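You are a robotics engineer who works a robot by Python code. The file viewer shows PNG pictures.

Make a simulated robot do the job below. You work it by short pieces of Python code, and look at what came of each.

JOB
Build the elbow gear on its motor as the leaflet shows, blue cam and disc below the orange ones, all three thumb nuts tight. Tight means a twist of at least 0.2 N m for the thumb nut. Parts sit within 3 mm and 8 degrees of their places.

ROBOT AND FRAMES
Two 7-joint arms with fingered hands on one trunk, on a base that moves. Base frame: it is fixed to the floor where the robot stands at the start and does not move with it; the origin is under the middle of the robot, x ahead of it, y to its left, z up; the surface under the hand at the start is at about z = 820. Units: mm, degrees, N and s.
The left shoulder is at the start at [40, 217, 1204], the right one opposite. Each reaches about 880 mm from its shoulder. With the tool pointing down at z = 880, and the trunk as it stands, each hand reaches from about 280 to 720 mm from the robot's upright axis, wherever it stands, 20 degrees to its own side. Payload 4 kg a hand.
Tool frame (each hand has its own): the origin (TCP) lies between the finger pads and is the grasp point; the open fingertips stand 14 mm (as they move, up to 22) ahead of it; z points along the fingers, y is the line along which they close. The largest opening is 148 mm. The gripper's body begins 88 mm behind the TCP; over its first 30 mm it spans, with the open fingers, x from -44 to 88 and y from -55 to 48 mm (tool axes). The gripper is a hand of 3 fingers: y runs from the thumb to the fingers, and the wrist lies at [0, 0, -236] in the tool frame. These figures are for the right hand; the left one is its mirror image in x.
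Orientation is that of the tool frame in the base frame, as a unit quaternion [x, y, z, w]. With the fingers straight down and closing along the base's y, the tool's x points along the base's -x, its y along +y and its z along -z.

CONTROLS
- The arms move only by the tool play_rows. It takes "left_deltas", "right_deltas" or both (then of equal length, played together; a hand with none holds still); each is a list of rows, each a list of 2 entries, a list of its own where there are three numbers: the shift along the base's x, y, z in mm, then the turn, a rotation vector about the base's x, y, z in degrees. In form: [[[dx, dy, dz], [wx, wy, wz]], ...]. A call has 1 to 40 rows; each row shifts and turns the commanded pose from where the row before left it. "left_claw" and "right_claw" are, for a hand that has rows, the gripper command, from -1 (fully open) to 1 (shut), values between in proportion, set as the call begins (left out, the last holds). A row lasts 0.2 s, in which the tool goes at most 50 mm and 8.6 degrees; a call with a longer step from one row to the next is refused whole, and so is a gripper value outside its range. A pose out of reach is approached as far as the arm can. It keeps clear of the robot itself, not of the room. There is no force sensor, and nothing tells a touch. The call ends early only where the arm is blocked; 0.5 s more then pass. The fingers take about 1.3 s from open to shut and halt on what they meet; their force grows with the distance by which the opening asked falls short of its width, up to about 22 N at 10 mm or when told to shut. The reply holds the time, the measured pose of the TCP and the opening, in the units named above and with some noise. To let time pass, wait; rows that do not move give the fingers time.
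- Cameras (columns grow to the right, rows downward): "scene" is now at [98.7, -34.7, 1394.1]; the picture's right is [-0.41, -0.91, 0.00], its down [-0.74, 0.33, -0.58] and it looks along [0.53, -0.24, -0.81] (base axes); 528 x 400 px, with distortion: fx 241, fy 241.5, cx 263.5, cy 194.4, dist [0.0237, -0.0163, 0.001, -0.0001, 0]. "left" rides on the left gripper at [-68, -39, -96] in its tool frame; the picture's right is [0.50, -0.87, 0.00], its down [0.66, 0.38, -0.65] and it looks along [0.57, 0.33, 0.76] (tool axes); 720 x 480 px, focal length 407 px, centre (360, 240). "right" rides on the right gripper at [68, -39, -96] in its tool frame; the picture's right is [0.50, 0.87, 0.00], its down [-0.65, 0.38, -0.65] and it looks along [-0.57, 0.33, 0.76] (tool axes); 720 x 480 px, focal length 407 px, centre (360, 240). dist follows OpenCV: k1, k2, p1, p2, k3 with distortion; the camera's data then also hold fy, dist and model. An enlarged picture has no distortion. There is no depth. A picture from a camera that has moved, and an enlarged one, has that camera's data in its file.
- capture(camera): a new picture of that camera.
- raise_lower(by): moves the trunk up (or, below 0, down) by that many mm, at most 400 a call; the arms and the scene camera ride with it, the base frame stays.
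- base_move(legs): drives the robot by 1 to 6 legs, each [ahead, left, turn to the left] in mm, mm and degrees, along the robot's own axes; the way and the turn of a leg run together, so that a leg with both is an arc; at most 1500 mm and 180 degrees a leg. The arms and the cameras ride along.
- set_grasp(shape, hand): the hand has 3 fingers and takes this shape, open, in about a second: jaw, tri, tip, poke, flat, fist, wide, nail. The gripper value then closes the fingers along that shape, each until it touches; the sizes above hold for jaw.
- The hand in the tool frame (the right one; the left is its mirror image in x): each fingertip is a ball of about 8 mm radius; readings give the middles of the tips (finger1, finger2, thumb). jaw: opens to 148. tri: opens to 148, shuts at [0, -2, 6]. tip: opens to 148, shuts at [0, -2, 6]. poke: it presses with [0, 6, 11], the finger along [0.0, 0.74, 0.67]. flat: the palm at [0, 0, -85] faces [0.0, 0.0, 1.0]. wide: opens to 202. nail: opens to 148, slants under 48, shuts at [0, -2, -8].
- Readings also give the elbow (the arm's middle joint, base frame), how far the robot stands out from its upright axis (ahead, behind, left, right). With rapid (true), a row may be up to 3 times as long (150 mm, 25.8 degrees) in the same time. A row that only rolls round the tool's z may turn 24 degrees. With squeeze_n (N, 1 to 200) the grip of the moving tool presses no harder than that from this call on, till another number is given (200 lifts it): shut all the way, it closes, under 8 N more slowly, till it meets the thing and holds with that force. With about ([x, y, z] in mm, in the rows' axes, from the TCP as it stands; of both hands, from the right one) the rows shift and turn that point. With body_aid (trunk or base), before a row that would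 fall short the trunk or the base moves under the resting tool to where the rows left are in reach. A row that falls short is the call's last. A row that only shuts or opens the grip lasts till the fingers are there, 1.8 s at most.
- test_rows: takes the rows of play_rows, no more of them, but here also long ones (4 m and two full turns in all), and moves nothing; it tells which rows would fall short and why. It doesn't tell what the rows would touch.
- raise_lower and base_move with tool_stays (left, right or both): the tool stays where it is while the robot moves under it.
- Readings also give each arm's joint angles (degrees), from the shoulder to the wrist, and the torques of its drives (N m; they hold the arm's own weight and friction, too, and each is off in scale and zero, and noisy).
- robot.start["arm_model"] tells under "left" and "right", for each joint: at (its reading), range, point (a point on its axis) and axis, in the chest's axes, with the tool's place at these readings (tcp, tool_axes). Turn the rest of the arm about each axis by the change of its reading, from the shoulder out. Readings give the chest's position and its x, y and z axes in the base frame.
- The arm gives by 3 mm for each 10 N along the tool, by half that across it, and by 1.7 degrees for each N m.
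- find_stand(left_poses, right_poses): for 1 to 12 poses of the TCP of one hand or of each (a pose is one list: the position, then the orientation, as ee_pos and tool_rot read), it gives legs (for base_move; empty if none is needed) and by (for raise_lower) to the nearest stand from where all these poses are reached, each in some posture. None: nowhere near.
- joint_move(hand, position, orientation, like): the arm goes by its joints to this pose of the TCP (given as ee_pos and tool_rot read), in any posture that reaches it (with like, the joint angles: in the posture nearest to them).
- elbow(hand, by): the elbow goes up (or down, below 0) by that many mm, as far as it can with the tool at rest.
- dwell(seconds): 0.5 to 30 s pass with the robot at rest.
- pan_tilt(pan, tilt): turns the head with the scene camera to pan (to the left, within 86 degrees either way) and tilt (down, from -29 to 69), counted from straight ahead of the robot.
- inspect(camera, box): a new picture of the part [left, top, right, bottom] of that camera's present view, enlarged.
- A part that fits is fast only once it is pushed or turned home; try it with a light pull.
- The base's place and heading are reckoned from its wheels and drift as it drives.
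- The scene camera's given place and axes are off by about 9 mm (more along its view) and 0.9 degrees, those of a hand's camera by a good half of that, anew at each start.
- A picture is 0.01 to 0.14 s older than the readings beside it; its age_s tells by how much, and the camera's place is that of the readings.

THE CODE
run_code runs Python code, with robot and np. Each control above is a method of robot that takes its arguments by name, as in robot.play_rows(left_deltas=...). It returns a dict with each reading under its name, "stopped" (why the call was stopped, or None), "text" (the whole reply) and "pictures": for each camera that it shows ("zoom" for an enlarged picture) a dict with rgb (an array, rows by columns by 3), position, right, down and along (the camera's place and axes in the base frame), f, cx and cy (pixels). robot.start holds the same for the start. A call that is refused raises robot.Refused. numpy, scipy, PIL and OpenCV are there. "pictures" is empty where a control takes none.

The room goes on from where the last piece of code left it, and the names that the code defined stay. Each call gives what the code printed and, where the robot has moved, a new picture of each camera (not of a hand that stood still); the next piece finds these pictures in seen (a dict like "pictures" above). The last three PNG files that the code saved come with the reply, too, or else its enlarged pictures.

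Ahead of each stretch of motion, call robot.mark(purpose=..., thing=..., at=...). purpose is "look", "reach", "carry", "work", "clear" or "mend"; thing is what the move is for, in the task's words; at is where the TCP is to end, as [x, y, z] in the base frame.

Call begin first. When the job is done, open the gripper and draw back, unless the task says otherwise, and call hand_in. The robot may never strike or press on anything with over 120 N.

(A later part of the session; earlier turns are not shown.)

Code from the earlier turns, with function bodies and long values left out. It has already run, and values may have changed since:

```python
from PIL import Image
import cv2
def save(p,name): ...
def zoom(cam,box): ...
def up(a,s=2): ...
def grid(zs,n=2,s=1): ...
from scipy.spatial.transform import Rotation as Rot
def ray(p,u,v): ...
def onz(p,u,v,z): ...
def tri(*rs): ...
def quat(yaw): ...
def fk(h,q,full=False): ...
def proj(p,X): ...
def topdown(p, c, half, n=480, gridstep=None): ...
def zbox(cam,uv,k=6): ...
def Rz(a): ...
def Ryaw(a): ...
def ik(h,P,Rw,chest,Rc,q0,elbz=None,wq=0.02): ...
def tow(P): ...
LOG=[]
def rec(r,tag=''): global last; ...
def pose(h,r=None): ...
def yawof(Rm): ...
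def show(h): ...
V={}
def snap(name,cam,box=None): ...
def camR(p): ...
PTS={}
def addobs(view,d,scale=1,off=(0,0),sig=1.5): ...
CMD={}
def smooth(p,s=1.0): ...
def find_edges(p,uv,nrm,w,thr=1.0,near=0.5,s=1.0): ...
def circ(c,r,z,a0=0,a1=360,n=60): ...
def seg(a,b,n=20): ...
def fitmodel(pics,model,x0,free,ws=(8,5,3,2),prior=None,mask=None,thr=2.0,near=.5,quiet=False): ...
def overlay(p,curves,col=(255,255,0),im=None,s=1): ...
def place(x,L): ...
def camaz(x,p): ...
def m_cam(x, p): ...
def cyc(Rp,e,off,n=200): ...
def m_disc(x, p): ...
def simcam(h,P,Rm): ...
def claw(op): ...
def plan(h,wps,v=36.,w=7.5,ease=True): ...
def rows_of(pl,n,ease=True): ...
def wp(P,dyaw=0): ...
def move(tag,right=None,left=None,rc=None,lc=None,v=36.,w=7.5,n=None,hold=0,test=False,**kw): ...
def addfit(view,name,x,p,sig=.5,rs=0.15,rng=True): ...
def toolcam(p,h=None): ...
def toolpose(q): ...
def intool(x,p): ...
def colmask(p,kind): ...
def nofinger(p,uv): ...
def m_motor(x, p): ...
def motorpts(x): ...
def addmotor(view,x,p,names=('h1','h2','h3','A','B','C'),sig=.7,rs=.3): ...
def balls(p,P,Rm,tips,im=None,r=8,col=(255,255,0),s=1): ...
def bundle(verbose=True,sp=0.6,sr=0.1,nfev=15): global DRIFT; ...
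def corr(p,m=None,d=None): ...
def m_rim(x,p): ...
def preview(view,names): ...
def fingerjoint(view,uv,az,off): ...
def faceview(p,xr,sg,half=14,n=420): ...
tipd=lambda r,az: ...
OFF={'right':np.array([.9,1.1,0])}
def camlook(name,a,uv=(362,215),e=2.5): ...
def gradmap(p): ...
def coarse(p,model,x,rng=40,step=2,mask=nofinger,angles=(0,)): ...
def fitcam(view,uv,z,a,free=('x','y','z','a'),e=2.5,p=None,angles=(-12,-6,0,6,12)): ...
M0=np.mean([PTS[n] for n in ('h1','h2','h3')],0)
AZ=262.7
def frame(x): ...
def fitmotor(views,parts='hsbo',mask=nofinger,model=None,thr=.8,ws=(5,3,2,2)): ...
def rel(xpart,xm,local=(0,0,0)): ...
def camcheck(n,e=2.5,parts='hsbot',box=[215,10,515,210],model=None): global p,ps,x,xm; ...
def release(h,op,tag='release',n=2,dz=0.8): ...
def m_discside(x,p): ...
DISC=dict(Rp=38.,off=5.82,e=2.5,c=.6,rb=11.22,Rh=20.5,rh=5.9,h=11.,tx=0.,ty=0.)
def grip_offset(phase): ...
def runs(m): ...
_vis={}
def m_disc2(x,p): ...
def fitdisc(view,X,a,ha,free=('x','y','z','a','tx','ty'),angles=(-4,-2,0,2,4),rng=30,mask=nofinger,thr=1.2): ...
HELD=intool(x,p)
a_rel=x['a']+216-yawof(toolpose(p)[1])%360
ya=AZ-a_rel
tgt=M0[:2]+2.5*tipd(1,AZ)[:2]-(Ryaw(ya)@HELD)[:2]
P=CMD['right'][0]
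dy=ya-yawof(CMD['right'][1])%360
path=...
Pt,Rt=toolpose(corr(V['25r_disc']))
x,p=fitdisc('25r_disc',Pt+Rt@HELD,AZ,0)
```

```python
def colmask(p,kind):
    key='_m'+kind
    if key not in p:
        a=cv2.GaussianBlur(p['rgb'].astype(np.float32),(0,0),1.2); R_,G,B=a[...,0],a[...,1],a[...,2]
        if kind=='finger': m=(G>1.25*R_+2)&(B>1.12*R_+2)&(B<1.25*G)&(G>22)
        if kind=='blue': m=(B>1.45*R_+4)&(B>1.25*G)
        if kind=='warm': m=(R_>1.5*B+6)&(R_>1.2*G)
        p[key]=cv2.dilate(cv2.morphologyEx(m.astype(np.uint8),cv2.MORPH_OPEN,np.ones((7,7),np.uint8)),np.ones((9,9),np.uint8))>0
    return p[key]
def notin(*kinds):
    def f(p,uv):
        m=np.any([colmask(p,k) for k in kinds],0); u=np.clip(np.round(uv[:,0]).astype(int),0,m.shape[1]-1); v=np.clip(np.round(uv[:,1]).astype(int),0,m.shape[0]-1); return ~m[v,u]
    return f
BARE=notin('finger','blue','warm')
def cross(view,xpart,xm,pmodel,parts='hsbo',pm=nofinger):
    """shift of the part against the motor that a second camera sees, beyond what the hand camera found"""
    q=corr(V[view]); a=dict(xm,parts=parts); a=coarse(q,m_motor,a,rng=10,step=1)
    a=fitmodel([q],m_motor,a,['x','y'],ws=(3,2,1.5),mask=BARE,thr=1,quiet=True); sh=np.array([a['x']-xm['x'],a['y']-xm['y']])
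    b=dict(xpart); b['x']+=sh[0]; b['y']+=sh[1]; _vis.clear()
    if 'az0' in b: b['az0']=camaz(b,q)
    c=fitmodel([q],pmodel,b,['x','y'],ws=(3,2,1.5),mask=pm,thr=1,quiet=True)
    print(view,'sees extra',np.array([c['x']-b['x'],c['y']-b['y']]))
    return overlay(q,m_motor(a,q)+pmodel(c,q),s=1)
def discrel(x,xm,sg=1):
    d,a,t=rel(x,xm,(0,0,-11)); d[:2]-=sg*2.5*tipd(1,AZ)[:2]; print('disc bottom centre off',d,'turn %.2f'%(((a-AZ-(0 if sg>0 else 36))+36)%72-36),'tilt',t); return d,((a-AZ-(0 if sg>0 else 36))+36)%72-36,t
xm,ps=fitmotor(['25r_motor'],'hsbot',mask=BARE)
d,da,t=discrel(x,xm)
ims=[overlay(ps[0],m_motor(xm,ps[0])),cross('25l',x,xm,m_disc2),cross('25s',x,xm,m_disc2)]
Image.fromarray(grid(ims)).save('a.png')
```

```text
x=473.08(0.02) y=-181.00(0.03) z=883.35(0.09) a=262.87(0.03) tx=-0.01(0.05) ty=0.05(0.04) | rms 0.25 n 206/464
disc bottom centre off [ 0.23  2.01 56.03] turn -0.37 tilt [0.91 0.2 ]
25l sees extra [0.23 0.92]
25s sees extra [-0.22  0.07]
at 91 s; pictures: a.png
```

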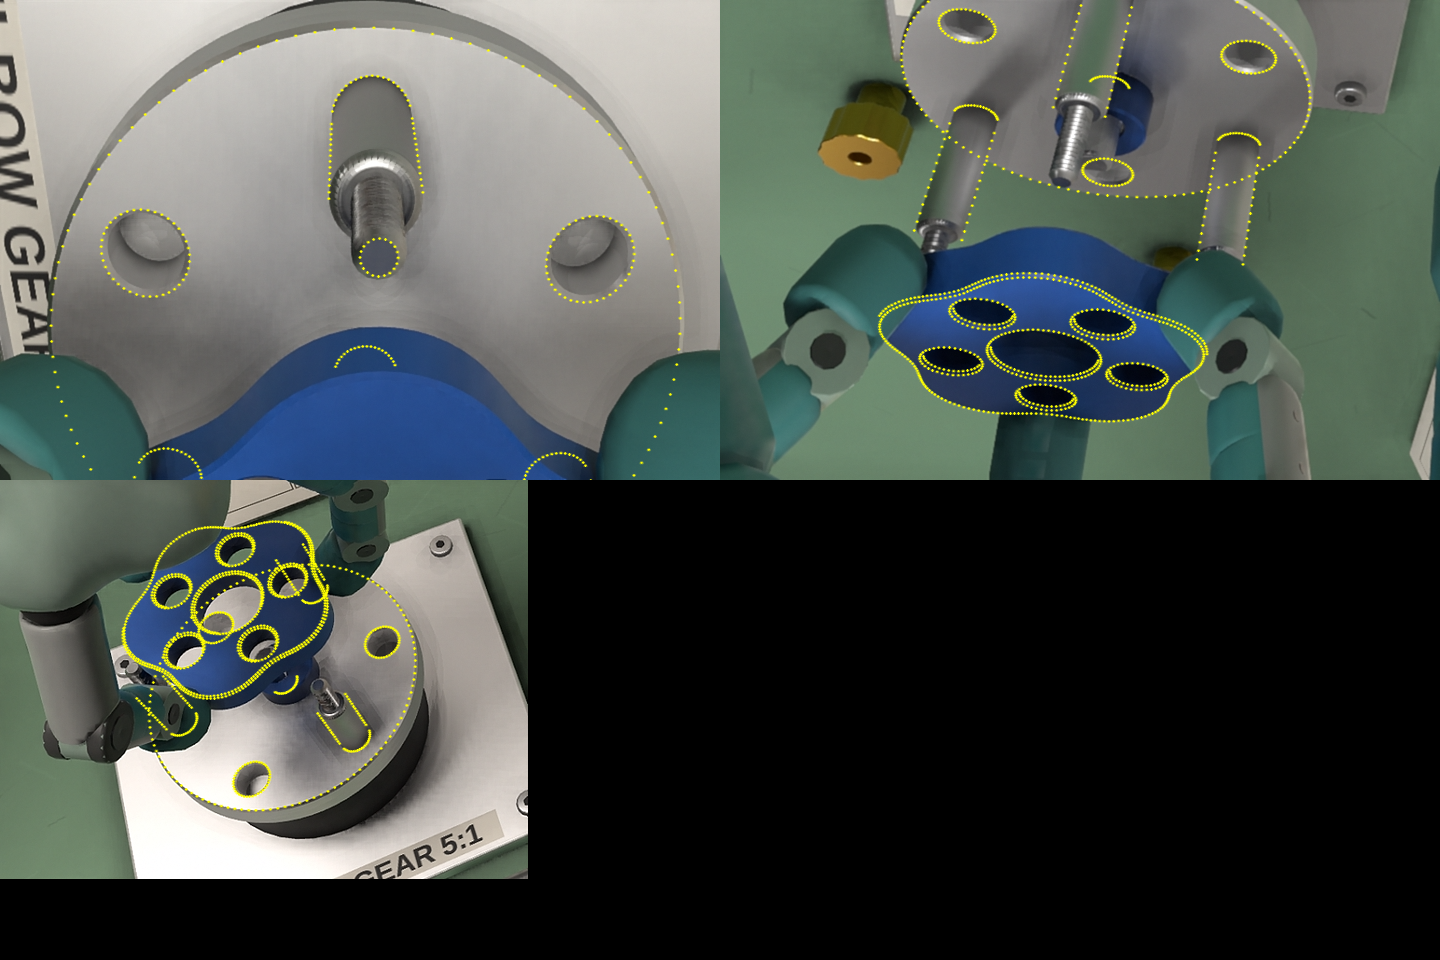

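```python
def disccheck(n,sg=1,ha=0,mbox=[215,0,515,200],cr=True,parts='hsbot'):
    global xm,ps,x,p,HELD
    snap(n+'r_disc',H_,[215,115,515,315]); snap(n+'r_motor',H_,mbox); 
    Pt,Rt=toolpose(corr(V[n+'r_disc'])); x,p=fitdisc(n+'r_disc',Pt+Rt@HELD,AZ+(0 if sg>0 else 36),ha,angles=(-2,0,2),rng=16); HELD=intool(x,p); print('held',HELD)
    xm,ps=fitmotor([n+'r_motor'],parts,mask=BARE); o=discrel(x,xm,sg); ims=[overlay(p,m_disc2(x,p)),overlay(ps[0],m_motor(xm,ps[0]))]
    if cr:
        snap(n+'s','scene',zbox('scene',(170,252))); ims.append(cross(n+'s',x,xm,m_disc2))
        oth='left' if H_=='right' else 'right'
        if cr>1: snap(n+'o',oth,OBOX); ims.append(V[n+'o']['rgb'])
    Image.fromarray(grid(ims)).save('a.png'); return o
H_='right'; OBOX=[165,300,325,407]
T=CMD['right'][0]+[-.15,-2.0,-20.3]
robot.mark(purpose='carry',thing='blue disc',at=list(T))
r=move('over shoulders',right=[(T+[0,0,8],[-.8,-.15,.35]),wp(T)],v=6)
d,da,t=disccheck('26',cr=2)
```

```text
right [ 473.6 -180.   931.3] yaw -126.51 z axis [ 0.21 -0.67] open 58.3 q [95.7, 4.0, -102.2, 107.2, -116.2, 92.9, -76.2] elbow [459.5, -451.5, 1229.3] t 92.6
   cmd [ 470.35 -179.9   931.7 ] yaw -126.53 err [ 3.25 -0.1  -0.4 ] tips [[32.2, 18.6, 4.8], [-34.8, 19.6, 6.2], [0.2, -34.3, 6.0]]
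["right joints allow a turn about the tool's z of: [280.0, -100.0]"]
x=473.52(0.01) y=-185.67(0.05) z=928.00(0.06) a=262.73(0.04) tx=0.13(0.07) ty=0.18(0.06) | rms 0.42 n 630/725
held [-3.19  4.44  2.85]
x=473.41(0.02) y=-180.65(0.03) z=881.39(0.08) a=262.70(0.04) tx=0.00(0.05) ty=0.09(0.04) | rms 0.24 n 199/464
disc bottom centre off [ 0.35 -2.51 35.62] turn 0.02 tilt [0.13 0.1 ]
26s sees extra [-0.09  0.05]
at 93 s; pictures: scene, right, a.png
```

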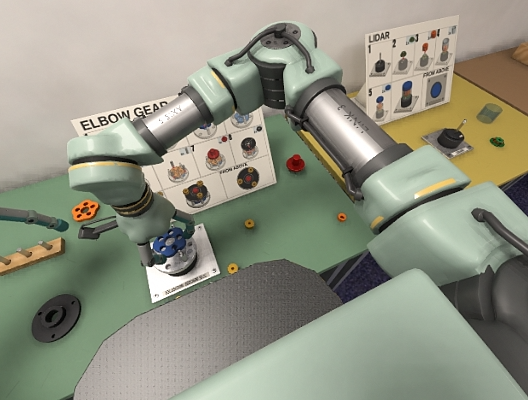

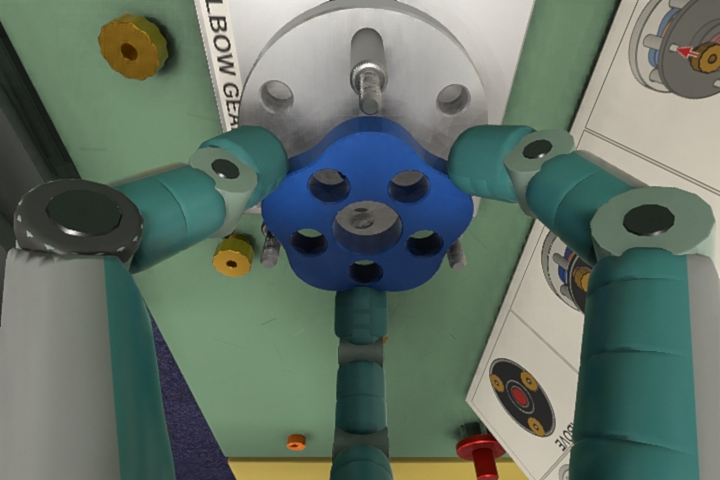

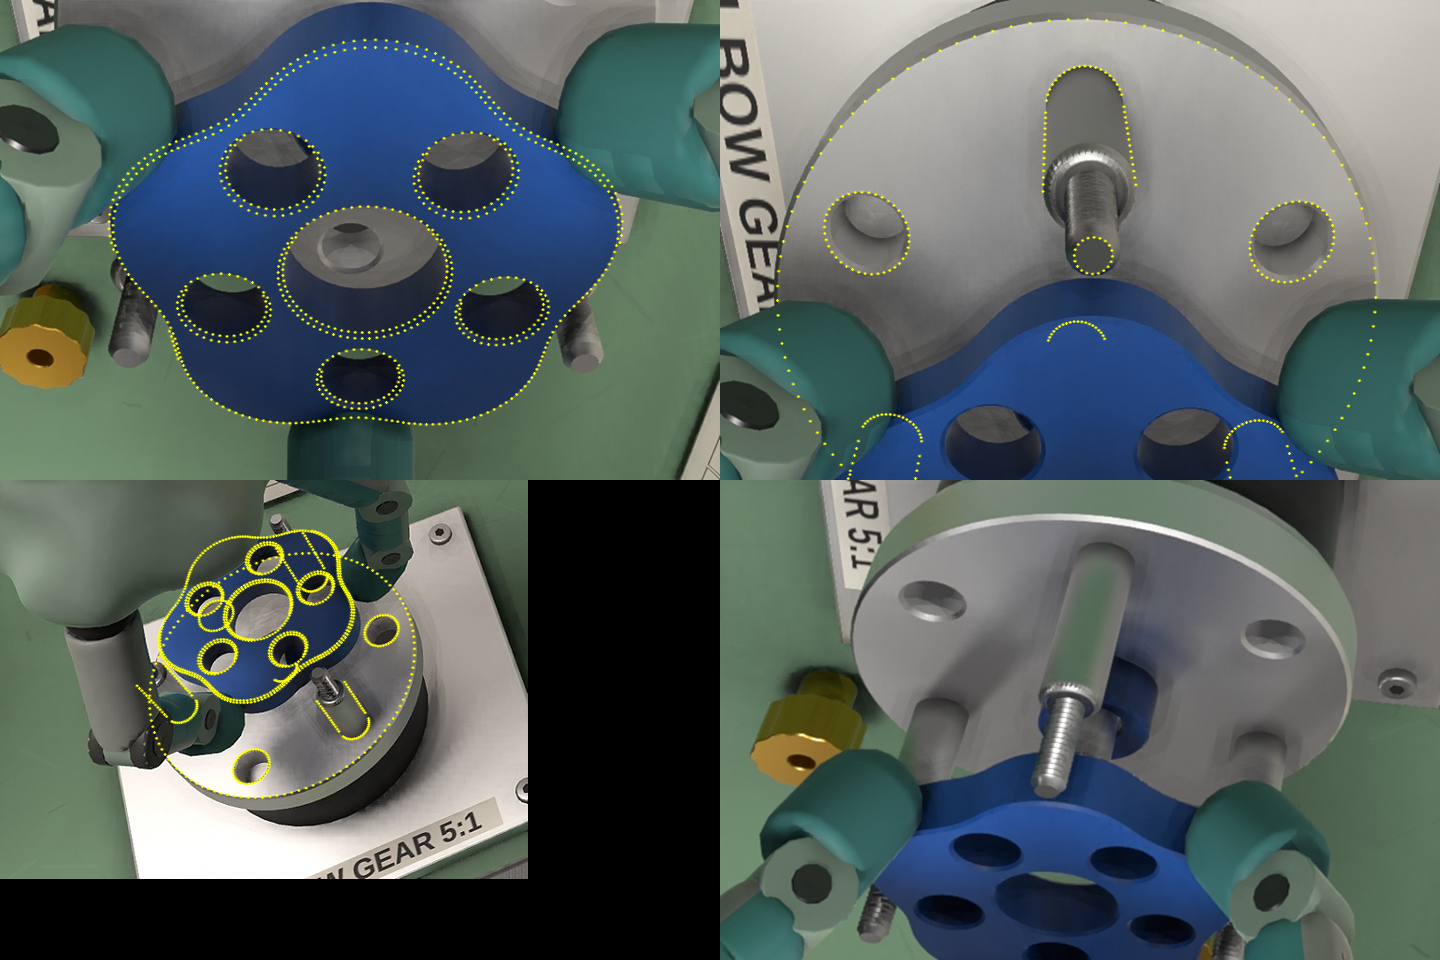

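```python
r=move('adjust',right=[wp(CMD['right'][0]+[-.3,2.2,-.8])],n=2,hold=1)
d,da,t=disccheck('27',cr=1)
```

```text
right [ 470.5 -176.8  931.2] yaw -126.51 z axis [ 0.21 -0.67] open 58.3 q [95.5, 3.6, -102.2, 107.2, -116.3, 92.9, -75.7] elbow [458.2, -447.7, 1229.8] t 93.6
   cmd [ 470.05 -177.7   930.9 ] yaw -126.53 err [0.45 0.9  0.3 ] tips [[32.2, 18.6, 4.8], [-34.8, 19.6, 6.2], [0.2, -34.3, 6.0]]
["right joints allow a turn about the tool's z of: [280.0, -100.0]"]
x=471.32(0.01) y=-183.92(0.05) z=926.88(0.06) a=262.87(0.04) tx=0.16(0.07) ty=0.04(0.06) | rms 0.43 n 630/724
held [-3.13  4.41  2.75]
x=473.07(0.02) y=-181.85(0.03) z=881.14(0.08) a=262.84(0.04) tx=-0.01(0.06) ty=0.00(0.05) | rms 0.23 n 186/464
disc bottom centre off [-1.45  0.45 34.74] turn 0.03 tilt [0.17 0.04]
27s sees extra [-0.05 -0.12]
at 94 s; pictures: scene, a.png
```

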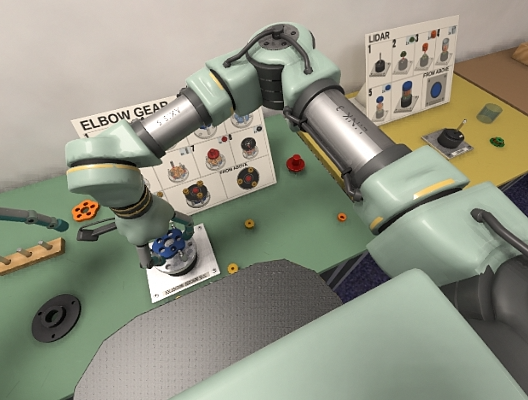

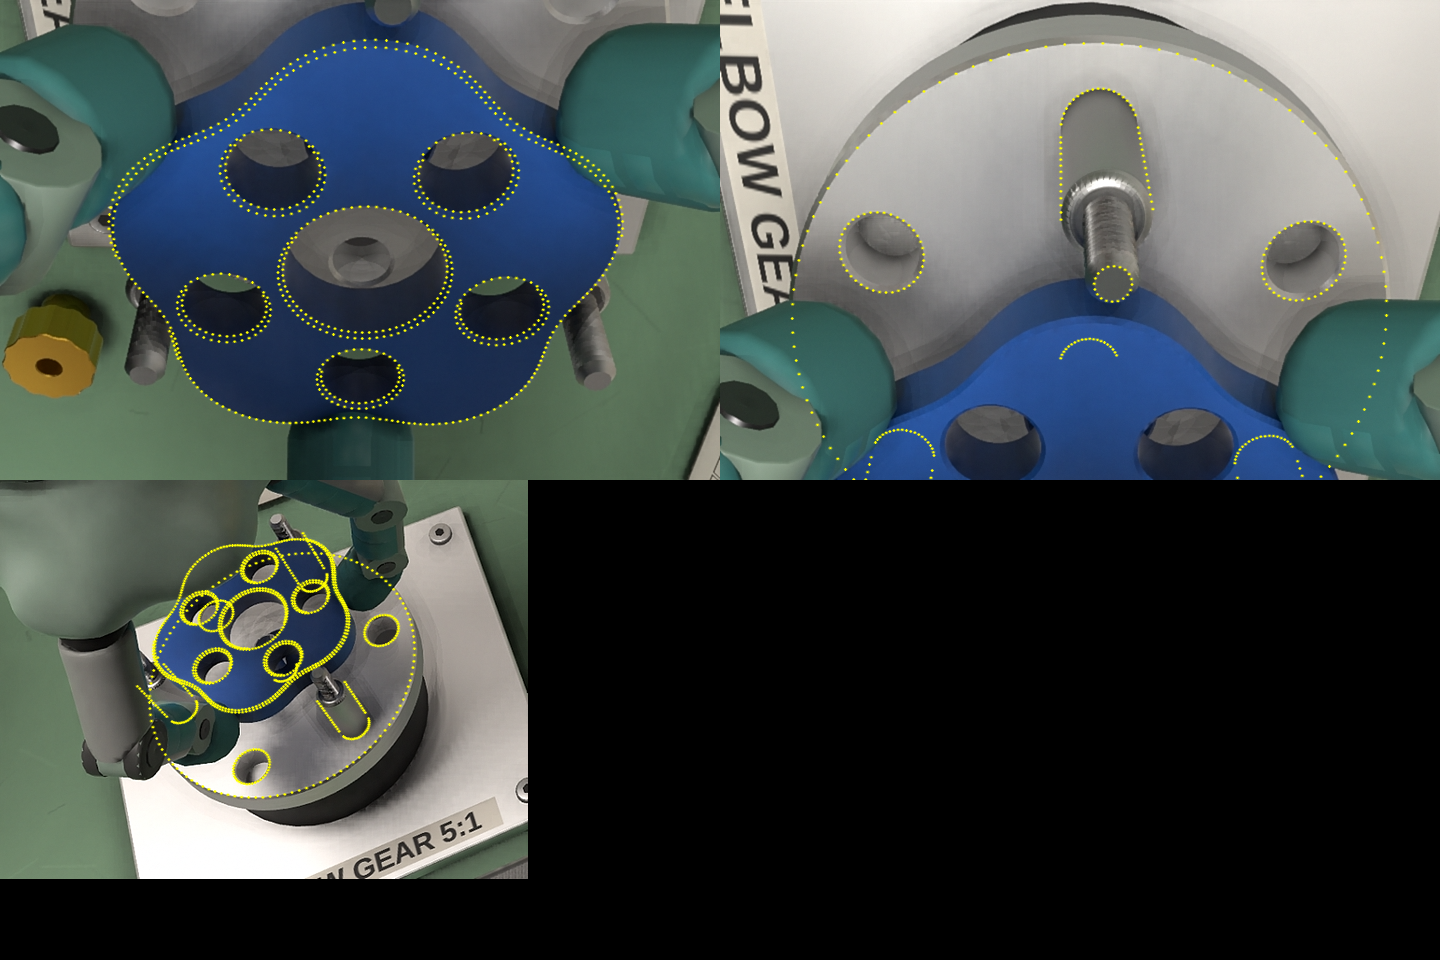

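```python
T=CMD['right'][0]+[.95,-.4,-21.5]
robot.mark(purpose='carry',thing='blue disc',at=list(T))
r=move('between studs',right=[wp(T+[0,0,20.5]),wp(T+[0,0,15])],n=4)
print(r['right_joint torques'],LOG[-2][1]['right_joint torques'])
d,da,t=disccheck('28',cr=1)
```

```text
right [ 472.  -177.9  923.9] yaw -126.51 z axis [ 0.21 -0.67] open 58.3 q [94.9, 3.5, -102.7, 107.0, -116.8, 92.4, -75.5] elbow [458.2, -449.0, 1228.6] t 94.6
   cmd [ 471.  -178.1  924.4] yaw -126.53 err [ 1.   0.2 -0.5] tips [[31.2, 19.5, 6.5], [-34.8, 19.6, 6.2], [0.2, -34.3, 6.0]]
["right joints allow a turn about the tool's z of: [280.0, -100.0]"]
[18.87, 0.73, 4.12, 0.76, 0.1, 0.0, 0.12] [19.07, 1.45, 4.55, 0.47, -0.03, -0.06, 0.05]
x=471.07(0.01) y=-183.74(0.05) z=922.19(0.06) a=262.95(0.04) tx=0.05(0.07) ty=0.12(0.06) | rms 0.44 n 625/725
held [-2.99  4.63  2.77]
x=471.95(0.02) y=-181.39(0.03) z=882.39(0.09) a=262.73(0.04) tx=0.00(0.06) ty=0.05(0.05) | rms 0.23 n 181/464
disc bottom centre off [-0.61  0.14 28.81] turn 0.22 tilt [0.05 0.07]
28s sees extra [-0.16  0.02]
at 95 s; pictures: scene, right, a.png
```

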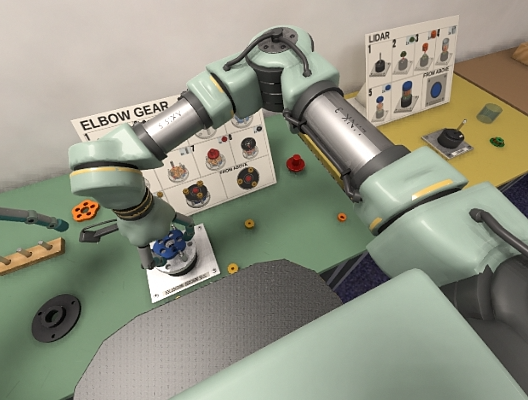

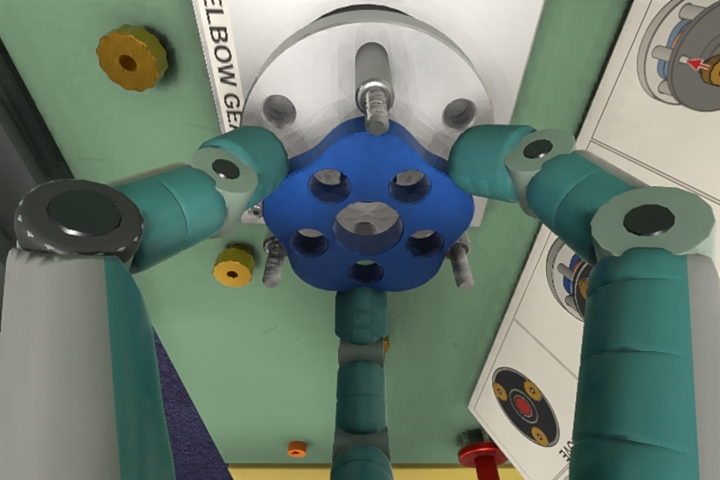

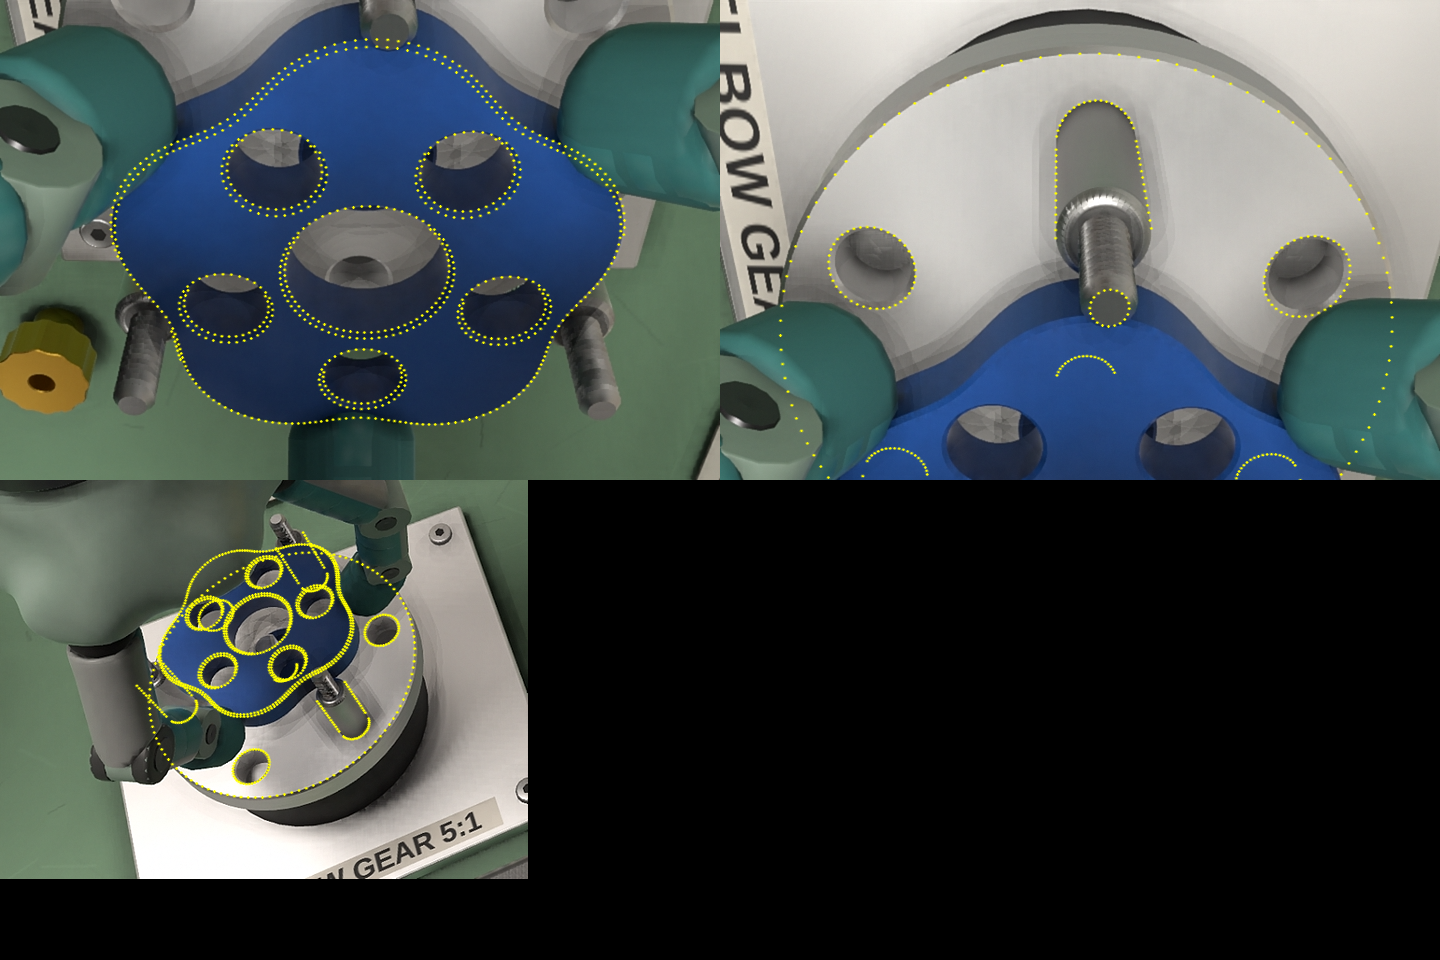

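```python
T=CMD['right'][0]+[.7,-.1,-21]
r=move('onto cam',right=[wp(T+[0,0,17]),wp(T+[0,0,4]),wp(T)],n=9)
print(r['right_joint torques'],LOG[-2][1]['right_joint torques'])
d,da,t=disccheck('29',cr=1,mbox=[195,10,535,237])
```

```text
right [ 471.6 -178.1  903.4] yaw -126.51 z axis [ 0.21 -0.67] open 58.3 q [92.7, 3.2, -104.5, 106.2, -118.7, 90.8, -74.8] elbow [459.6, -445.6, 1209.8] t 96.7
   cmd [ 471.7 -178.2  903.4] yaw -126.53 err [-0.1  0.1 -0. ] tips [[31.2, 19.5, 6.5], [-34.8, 19.6, 6.2], [0.2, -34.3, 6.0]]
["right joints allow a turn about the tool's z of: [280.0, -100.0]"]
[19.2, 0.77, 4.46, -0.23, -0.08, -0.19, 0.01] [18.87, 0.73, 4.12, 0.76, 0.1, 0.0, 0.12]
x=472.44(0.01) y=-183.02(0.05) z=898.64(0.06) a=262.82(0.05) tx=0.22(0.08) ty=0.20(0.06) | rms 0.47 n 618/725
held [-3.09  4.56  2.78]
x=472.93(0.04) y=-180.53(0.04) z=881.83(0.13) a=262.80(0.07) tx=0.04(0.06) ty=-0.01(0.06) | rms 0.39 n 124/464
disc bottom centre off [-0.22  0.03  5.82] turn 0.03 tilt [0.18 0.21]
29s sees extra [-0.04  0.01]
at 97 s; pictures: scene, right, a.png
```

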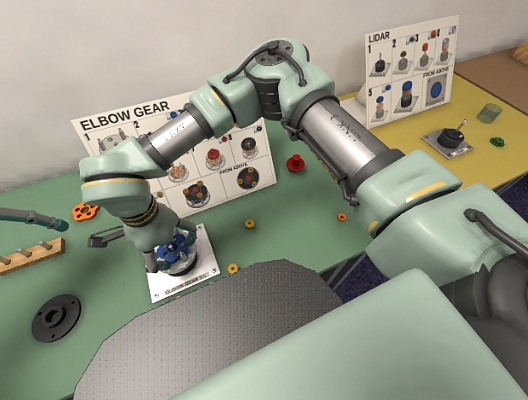

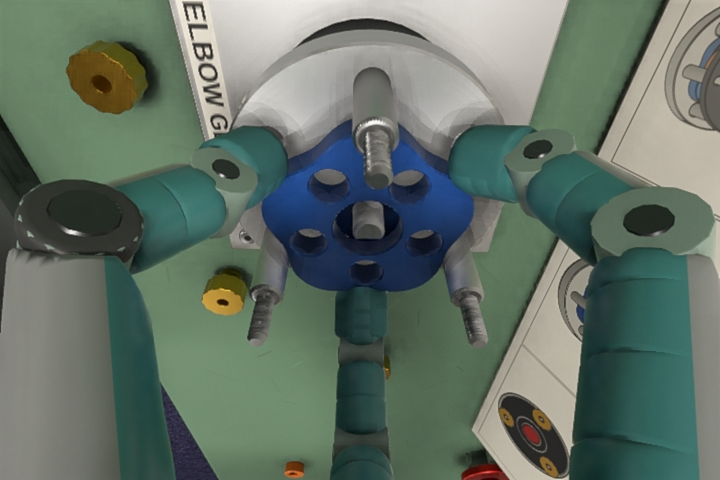

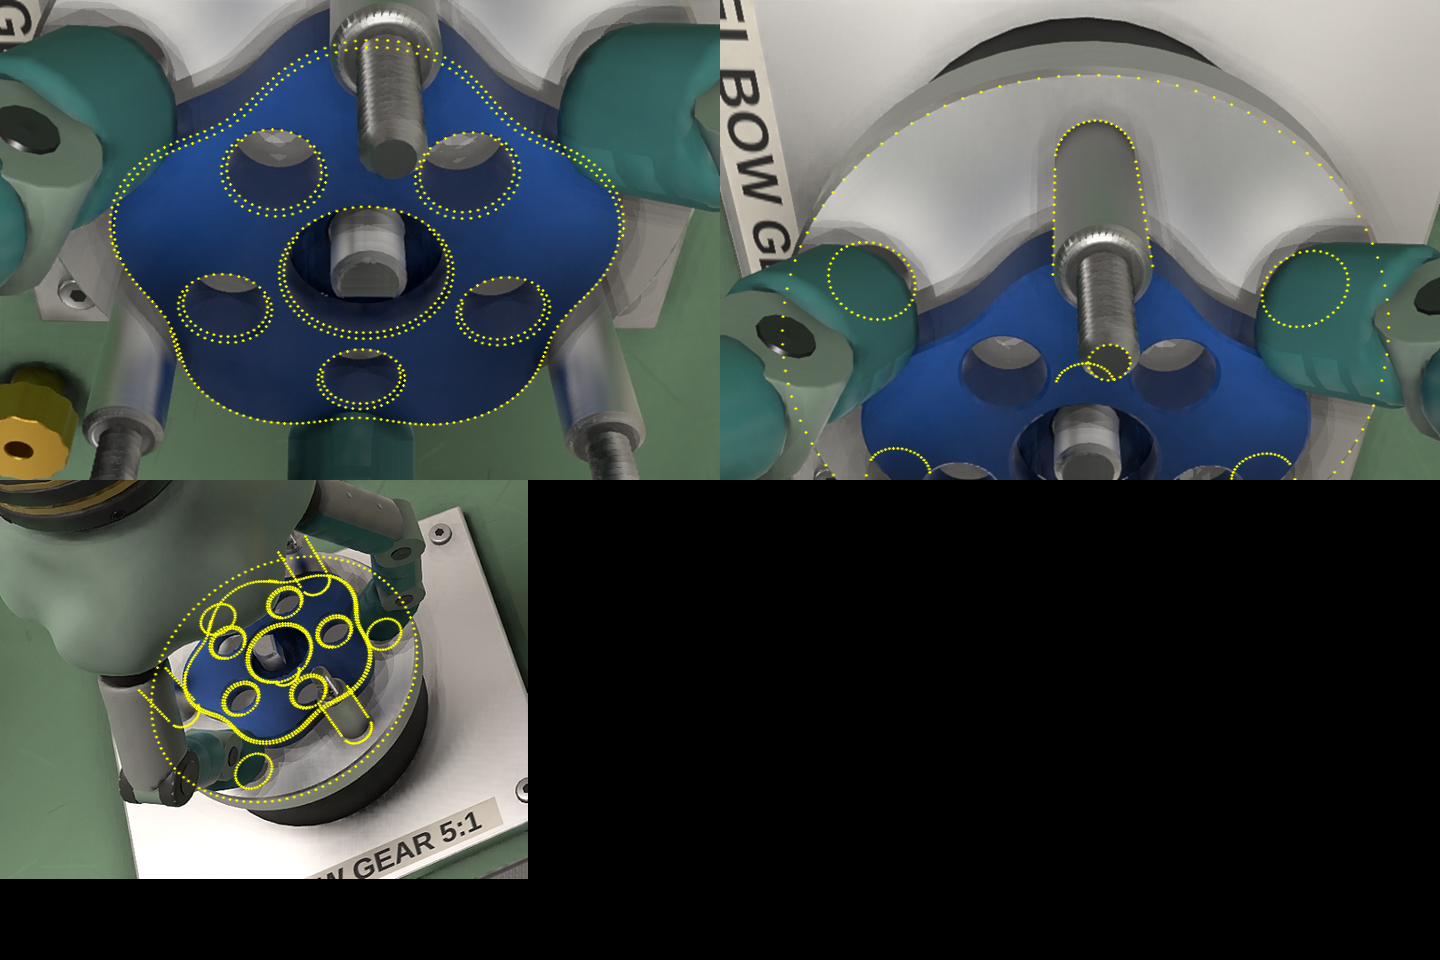

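```python
T=CMD['right'][0]+[.1,0,-6.3]
robot.mark(purpose='work',thing='blue disc',at=list(T))
r=move('seat',right=[wp(T)],n=3)
print(r['right_joint torques'],LOG[-2][1]['right_joint torques'])
robot.mark(purpose='clear',thing='blue disc',at=[T[0],T[1],956])
r=release('right',80)
r=move('up',right=[wp([T[0],T[1],956])],v=22)
snap('30r_motor','right',[235,0,505,215]); xm,ps=fitmotor(['30r_motor'],'hsbot',mask=BARE)
x,p=fitdisc('30r_motor',frame(xm)[0]+2.5*tipd(1,AZ)+[0,0,11],AZ,0,angles=(-2,0,2),rng=8); discrel(x,xm)
snap('30l','left',[175,295,315,388])
Image.fromarray(grid([overlay(p,m_disc(x,p)+m_motor(xm,p)),V['30l']])).save('a.png')
```

```text
right [ 471.2 -177.   898.4] yaw -126.51 z axis [ 0.16 -0.56] open 58.3 q [91.0, 3.1, -104.3, 105.8, -120.5, 91.5, -75.1] elbow [459.0, -446.0, 1205.4] t 97.6
   cmd [ 471.8 -178.2  897.1] yaw -126.53 err [-0.6  1.2  1.3] tips [[31.2, 19.5, 6.5], [-34.8, 19.6, 6.2], [0.2, -34.3, 6.0]]
["right joints allow a turn about the tool's z of: [280.0, -100.0]"]
[19.87, -0.96, 4.32, 0.31, -0.01, -0.12, 0.05] [19.2, 0.77, 4.46, -0.23, -0.08, -0.19, 0.01]
right [ 471.2 -176.6  898.8] yaw -126.51 z axis [ 0.21 -0.67] open 79.8 q [91.0, 3.1, -104.3, 105.8, -120.5, 91.5, -75.0] elbow [463.7, -444.4, 1204.4] t 98.9
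   cmd [ 471.8 -178.2  897.9] yaw -126.53 err [-0.6  1.6  0.9] tips [[40.9, 23.6, 5.5], [-41.2, 24.2, 6.2], [-0.5, -48.5, 6.5]]
["right joints allow a turn about the tool's z of: [280.0, -100.0]"]
right [ 470.8 -177.   954.7] yaw -126.51 z axis [ 0.21 -0.67] open 79.8 q [97.2, 3.9, -100.2, 107.4, -115.0, 94.9, -76.9] elbow [460.9, -449.7, 1247.2] t 100.3
   cmd [ 471.8 -178.2  956. ] yaw -126.53 err [-1.   1.2 -1.3] tips [[40.9, 23.6, 5.5], [-41.2, 24.2, 6.2], [-0.5, -48.5, 6.5]]
["right joints allow a turn about the tool's z of: [280.0, -100.0]"]
x=472.99(0.02) y=-181.27(0.03) z=881.51(0.08) a=262.61(0.03) tx=-0.03(0.05) ty=0.06(0.05) | rms 0.33 n 305/464
x=472.27(0.01) y=-183.29(0.05) z=892.42(0.11) a=262.59(0.06) tx=0.10(0.12) ty=0.05(0.11) | rms 0.44 n 765/823
disc bottom centre off [-0.41  0.48 -0.09] turn -0.02 tilt [ 0.13 -0.01]
at 100 s; pictures: scene, right, a.png
```

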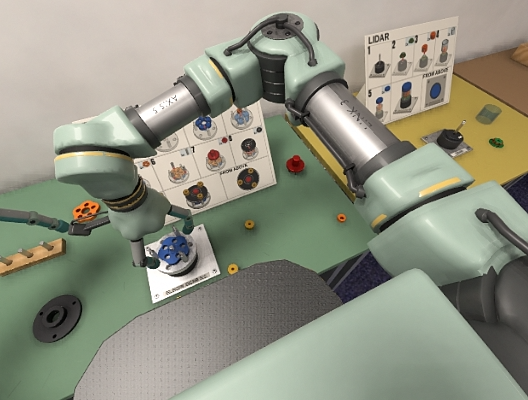

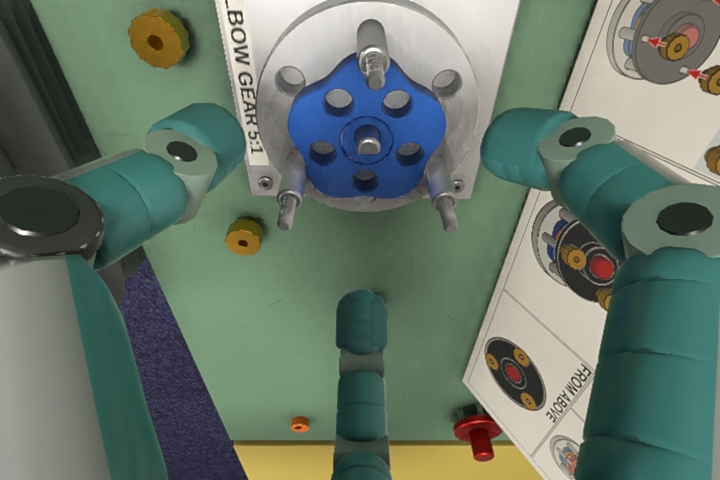

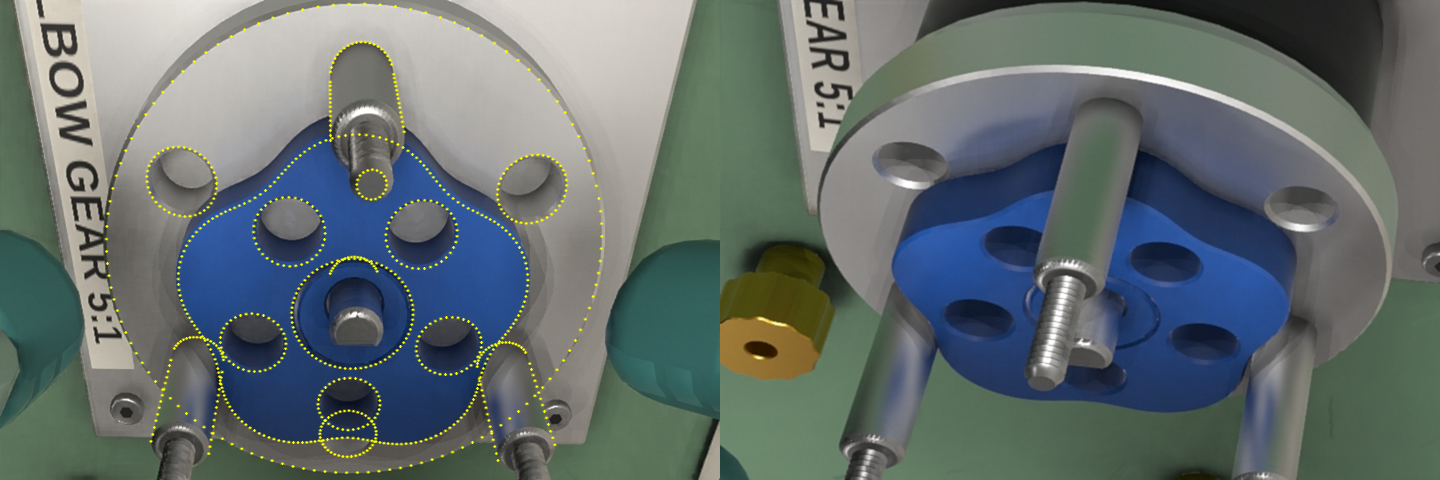

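```python
addmotor('30r_motor',xm,ps[0],names=('h2','h3','A'))
def m_cam(x,p):
    c=x['c']; e=x['e']; az=x.get('az0',0)
    def D(o,z,n=50,ns=30):
        rb=x['rb']+o; fl=x['fl']+o; al=np.degrees(np.arccos(fl/rb)); return circ((-e,0),rb,z,al+6,360-al-6,n),seg([fl-e,-3.5,z],[fl-e,3.5,z],ns)
    a0,f0=D(c,0); a1,f1=D(0,-c); ang=np.linspace(55,305,50); vis=np.cos(np.radians(ang-az))<.35
    L=[circ((0,0),x['R']-c,0,n=90),a0,f0,circ((0,0),x['R'],-c,az-105,az+105,50),circ((0,0),x['R'],-x['h']+c,az-55,az+55,30)]
    i=np.where(vis)[0]
    for g in np.split(i,np.where(np.diff(i)>1)[0]+1):
        if len(g)>2: L.append(a1[g])
    if np.cos(np.radians(az))<.35: L.append(f1)
    return place(x,L)
ya=106.2; D=PTS['ocam']-Ryaw(ya)@OFF['right']; P=CMD['right'][0]; dy=ya-yawof(CMD['right'][1])%360
CMD_tilt=Rot.from_matrix(Ryaw(yawof(CMD['right'][1]))@CMD['right'][1].T).as_rotvec(degrees=True); print(CMD_tilt)
path=[([455,-260,956],CMD_tilt),wp([370,-560,915],dy*.9),wp([D[0],D[1],865],dy*.1)]
move('t',right=path+[wp([D[0],D[1],832])],test=True,w=8)
robot.mark(purpose='reach',thing='orange cam',at=[D[0],D[1],865])
r=move('to ocam',right=path,w=8,rc=claw(34))
snap('31r_cam','right',[290,100,440,200]); x,p=fitcam('31r_cam',proj(corr(V['31r_cam']),PTS['ocam'])[0],831,136.2,e=-2.5); print(intool(x,p))
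Image.fromarray(overlay(p,m_cam(x,p))).save('a.png')
```

```text
[0.8  0.15 0.  ]
21 every row is in reach
right fingertips at the last pose, as now bent (base frame): [[339.0, -649.0, 826.0], [316.0, -570.0, 826.0], [397.0, -589.0, 826.0]]
right [ 351.6 -602.7  862.9] yaw 106.42 z axis [-0.07 -0.09] open 35.1 q [76.3, 79.7, -98.3, 130.3, -133.0, 89.8, 2.8] elbow [140.5, -768.9, 1179.8] t 105.4
   cmd [ 350.91 -603.44  865.  ] yaw 106.20 err [ 0.69  0.74 -2.1 ] tips [[21.8, 12.9, 5.9], [-22.8, 13.0, 5.9], [0.8, -25.5, 5.5]]
["right joints allow a turn about the tool's z of: [170.0, -180.0]"]
x=350.17(0.03) y=-604.76(0.03) z=830.91(0.08) a=136.05(0.26) | rms 0.30 n 293/303
[ 1.81  0.66 30.93]
at 105 s; pictures: scene, right, a.png
```

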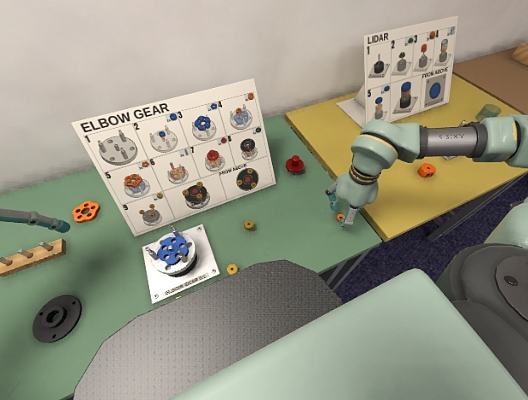

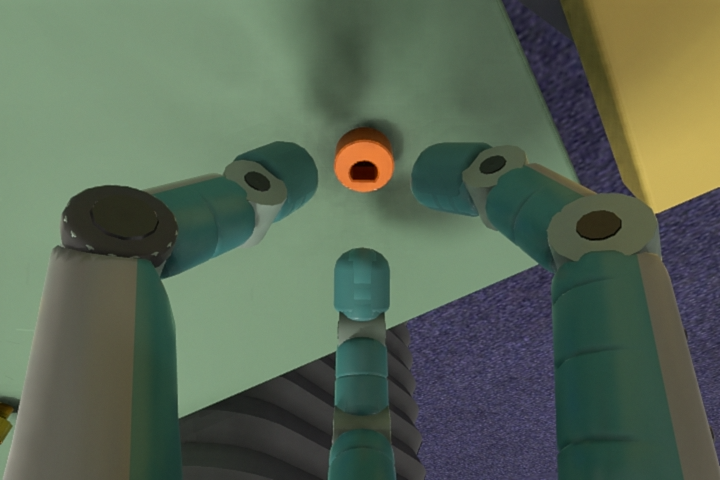

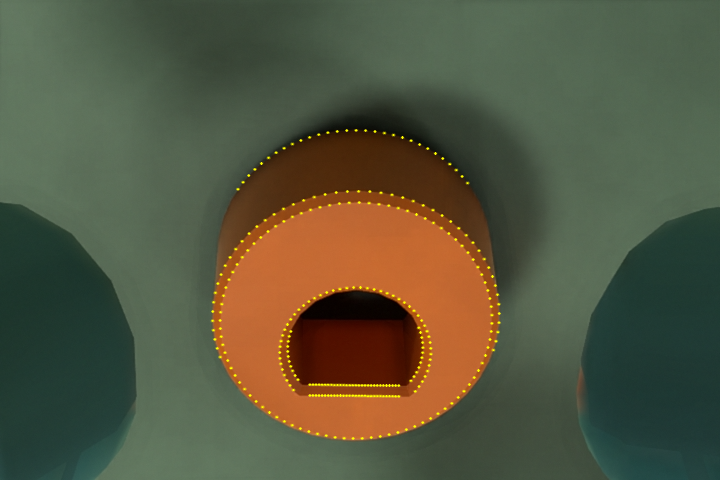

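```python
addfit('31r_cam','ocam',x,p)
Pt,Rt=toolpose(p); want=OFF['right']+[0,0,1.2]; d=Rt@(intool(x,p)-want); d[:2]*=.7; T=CMD['right'][0]+d; print(d)
robot.mark(purpose='reach',thing='orange cam',at=list(T))
r=move('down ocam',right=[wp(T+[0,0,14]),wp(T)],v=8)
print(r['right_joint torques'],LOG[-2][1]['right_joint torques'])
x,p=camlook('32r_cam',136.1,e=-2.5)
```

```text
[  0.57  -0.86 -29.73]
right [ 352.6 -603.5  835.7] yaw 106.26 z axis [-0.14 -0.18] open 35.1 q [72.3, 78.3, -99.5, 128.0, -134.9, 85.1, 5.1] elbow [149.3, -771.7, 1169.4] t 106.9
   cmd [ 351.48 -604.3   835.27] yaw 106.20 err [1.12 0.8  0.43] tips [[21.8, 12.9, 5.9], [-22.8, 13.0, 5.9], [0.8, -25.5, 5.5]]
["right joints allow a turn about the tool's z of: [170.0, -180.0]"]
[7.95, 3.68, 2.43, 0.67, -0.11, -0.4, -0.03] [10.0, 2.99, 3.47, 1.84, -0.06, 0.07, 0.0]
x=350.00(0.04) y=-603.63(0.04) z=830.43(0.08) a=136.06(0.26) tx=0.08(0.13) ty=0.03(0.12) | rms 0.34 n 291/303
in tool [1.71 0.77 3.24] tool [ 350.26 -601.76  833.66]
at 107 s; pictures: scene, right, 266_zoom.png
```

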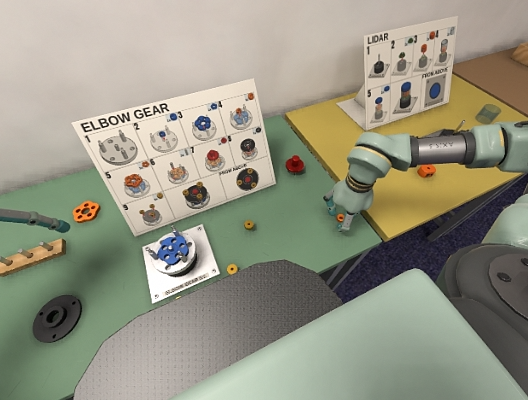

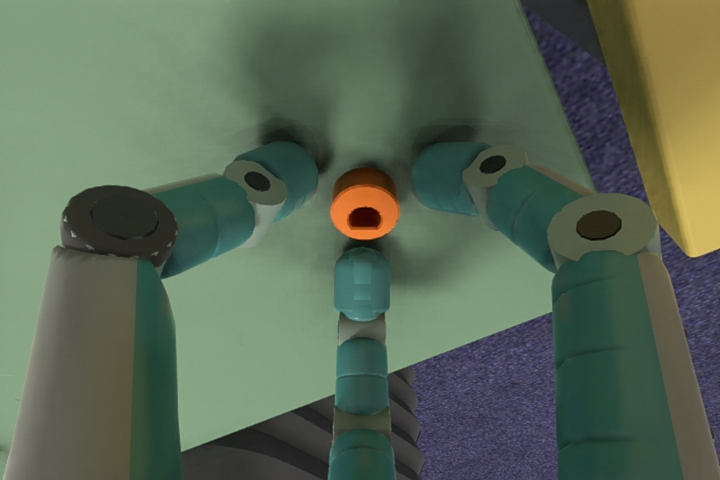

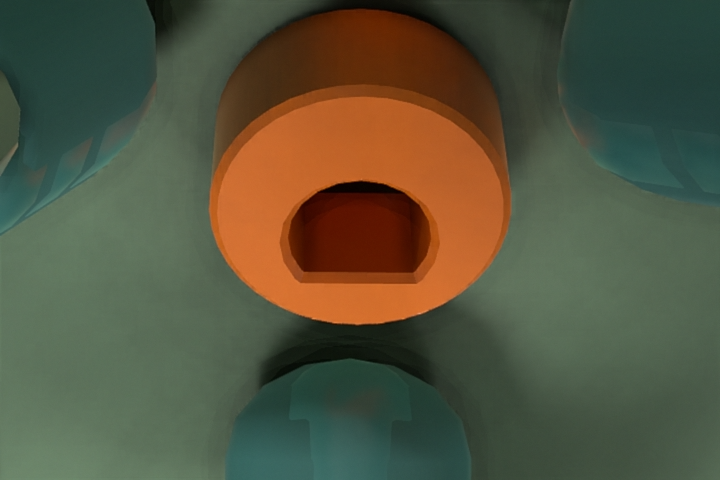

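```python
r=move('grip ocam',right=[wp(CMD['right'][0]+[0,-.5,-.8])],n=1,hold=9,rc=claw(10),squeeze_n=4)
x,p=camlook('33r_cam',136.1,e=-2.5)
robot.mark(purpose='carry',thing='orange cam',at=[M0[0],M0[1],950])
r=move('lift',right=[wp(CMD['right'][0]+[0,0,10])],n=3)
x,p=camlook('34r_cam',136.1,e=-2.5)
Image.fromarray(overlay(p,m_cam(x,p))).save('a.png')
```

```text
right [ 352.7 -604.9  834.7] yaw 106.35 z axis [-0.02 -0.41] open 20.7 q [72.2, 78.3, -99.4, 127.9, -135.0, 84.9, 5.0] elbow [149.3, -771.7, 1169.4] t 109.0
   cmd [ 351.48 -604.8   834.47] yaw 106.20 err [ 1.22 -0.1   0.23] tips [[14.3, 9.0, 5.4], [-14.9, 9.0, 4.9], [-0.1, -15.9, 4.8]]
["right joints allow a turn about the tool's z of: [170.0, -180.0]"]
x=350.00(0.05) y=-604.82(0.04) z=831.39(0.08) a=136.58(0.30) tx=0.41(0.16) ty=0.56(0.16) | rms 0.34 n 238/303
in tool [0.3  1.65 2.44] tool [ 351.5  -604.06  833.83]
right [ 351.3 -604.6  843.4] yaw 106.26 z axis [-0.14 -0.18] open 19.9 q [73.2, 78.8, -98.8, 128.7, -134.3, 86.6, 4.2] elbow [145.3, -769.4, 1173.3] t 110.2
   cmd [ 351.48 -604.8   844.47] yaw 106.20 err [-0.18  0.2  -1.07] tips [[15.3, 7.7, 5.2], [-14.9, 9.0, 4.9], [0.5, -17.1, 5.6]]
["right joints allow a turn about the tool's z of: [170.0, -180.0]"]
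x=350.00(0.05) y=-606.35(0.04) z=838.60(0.09) a=138.55(0.30) tx=0.65(0.17) ty=1.60(0.16) | rms 0.35 n 243/303
in tool [0.52 1.4  2.63] tool [ 351.2  -605.45  841.21]
at 110 s; pictures: scene, right, a.png
```

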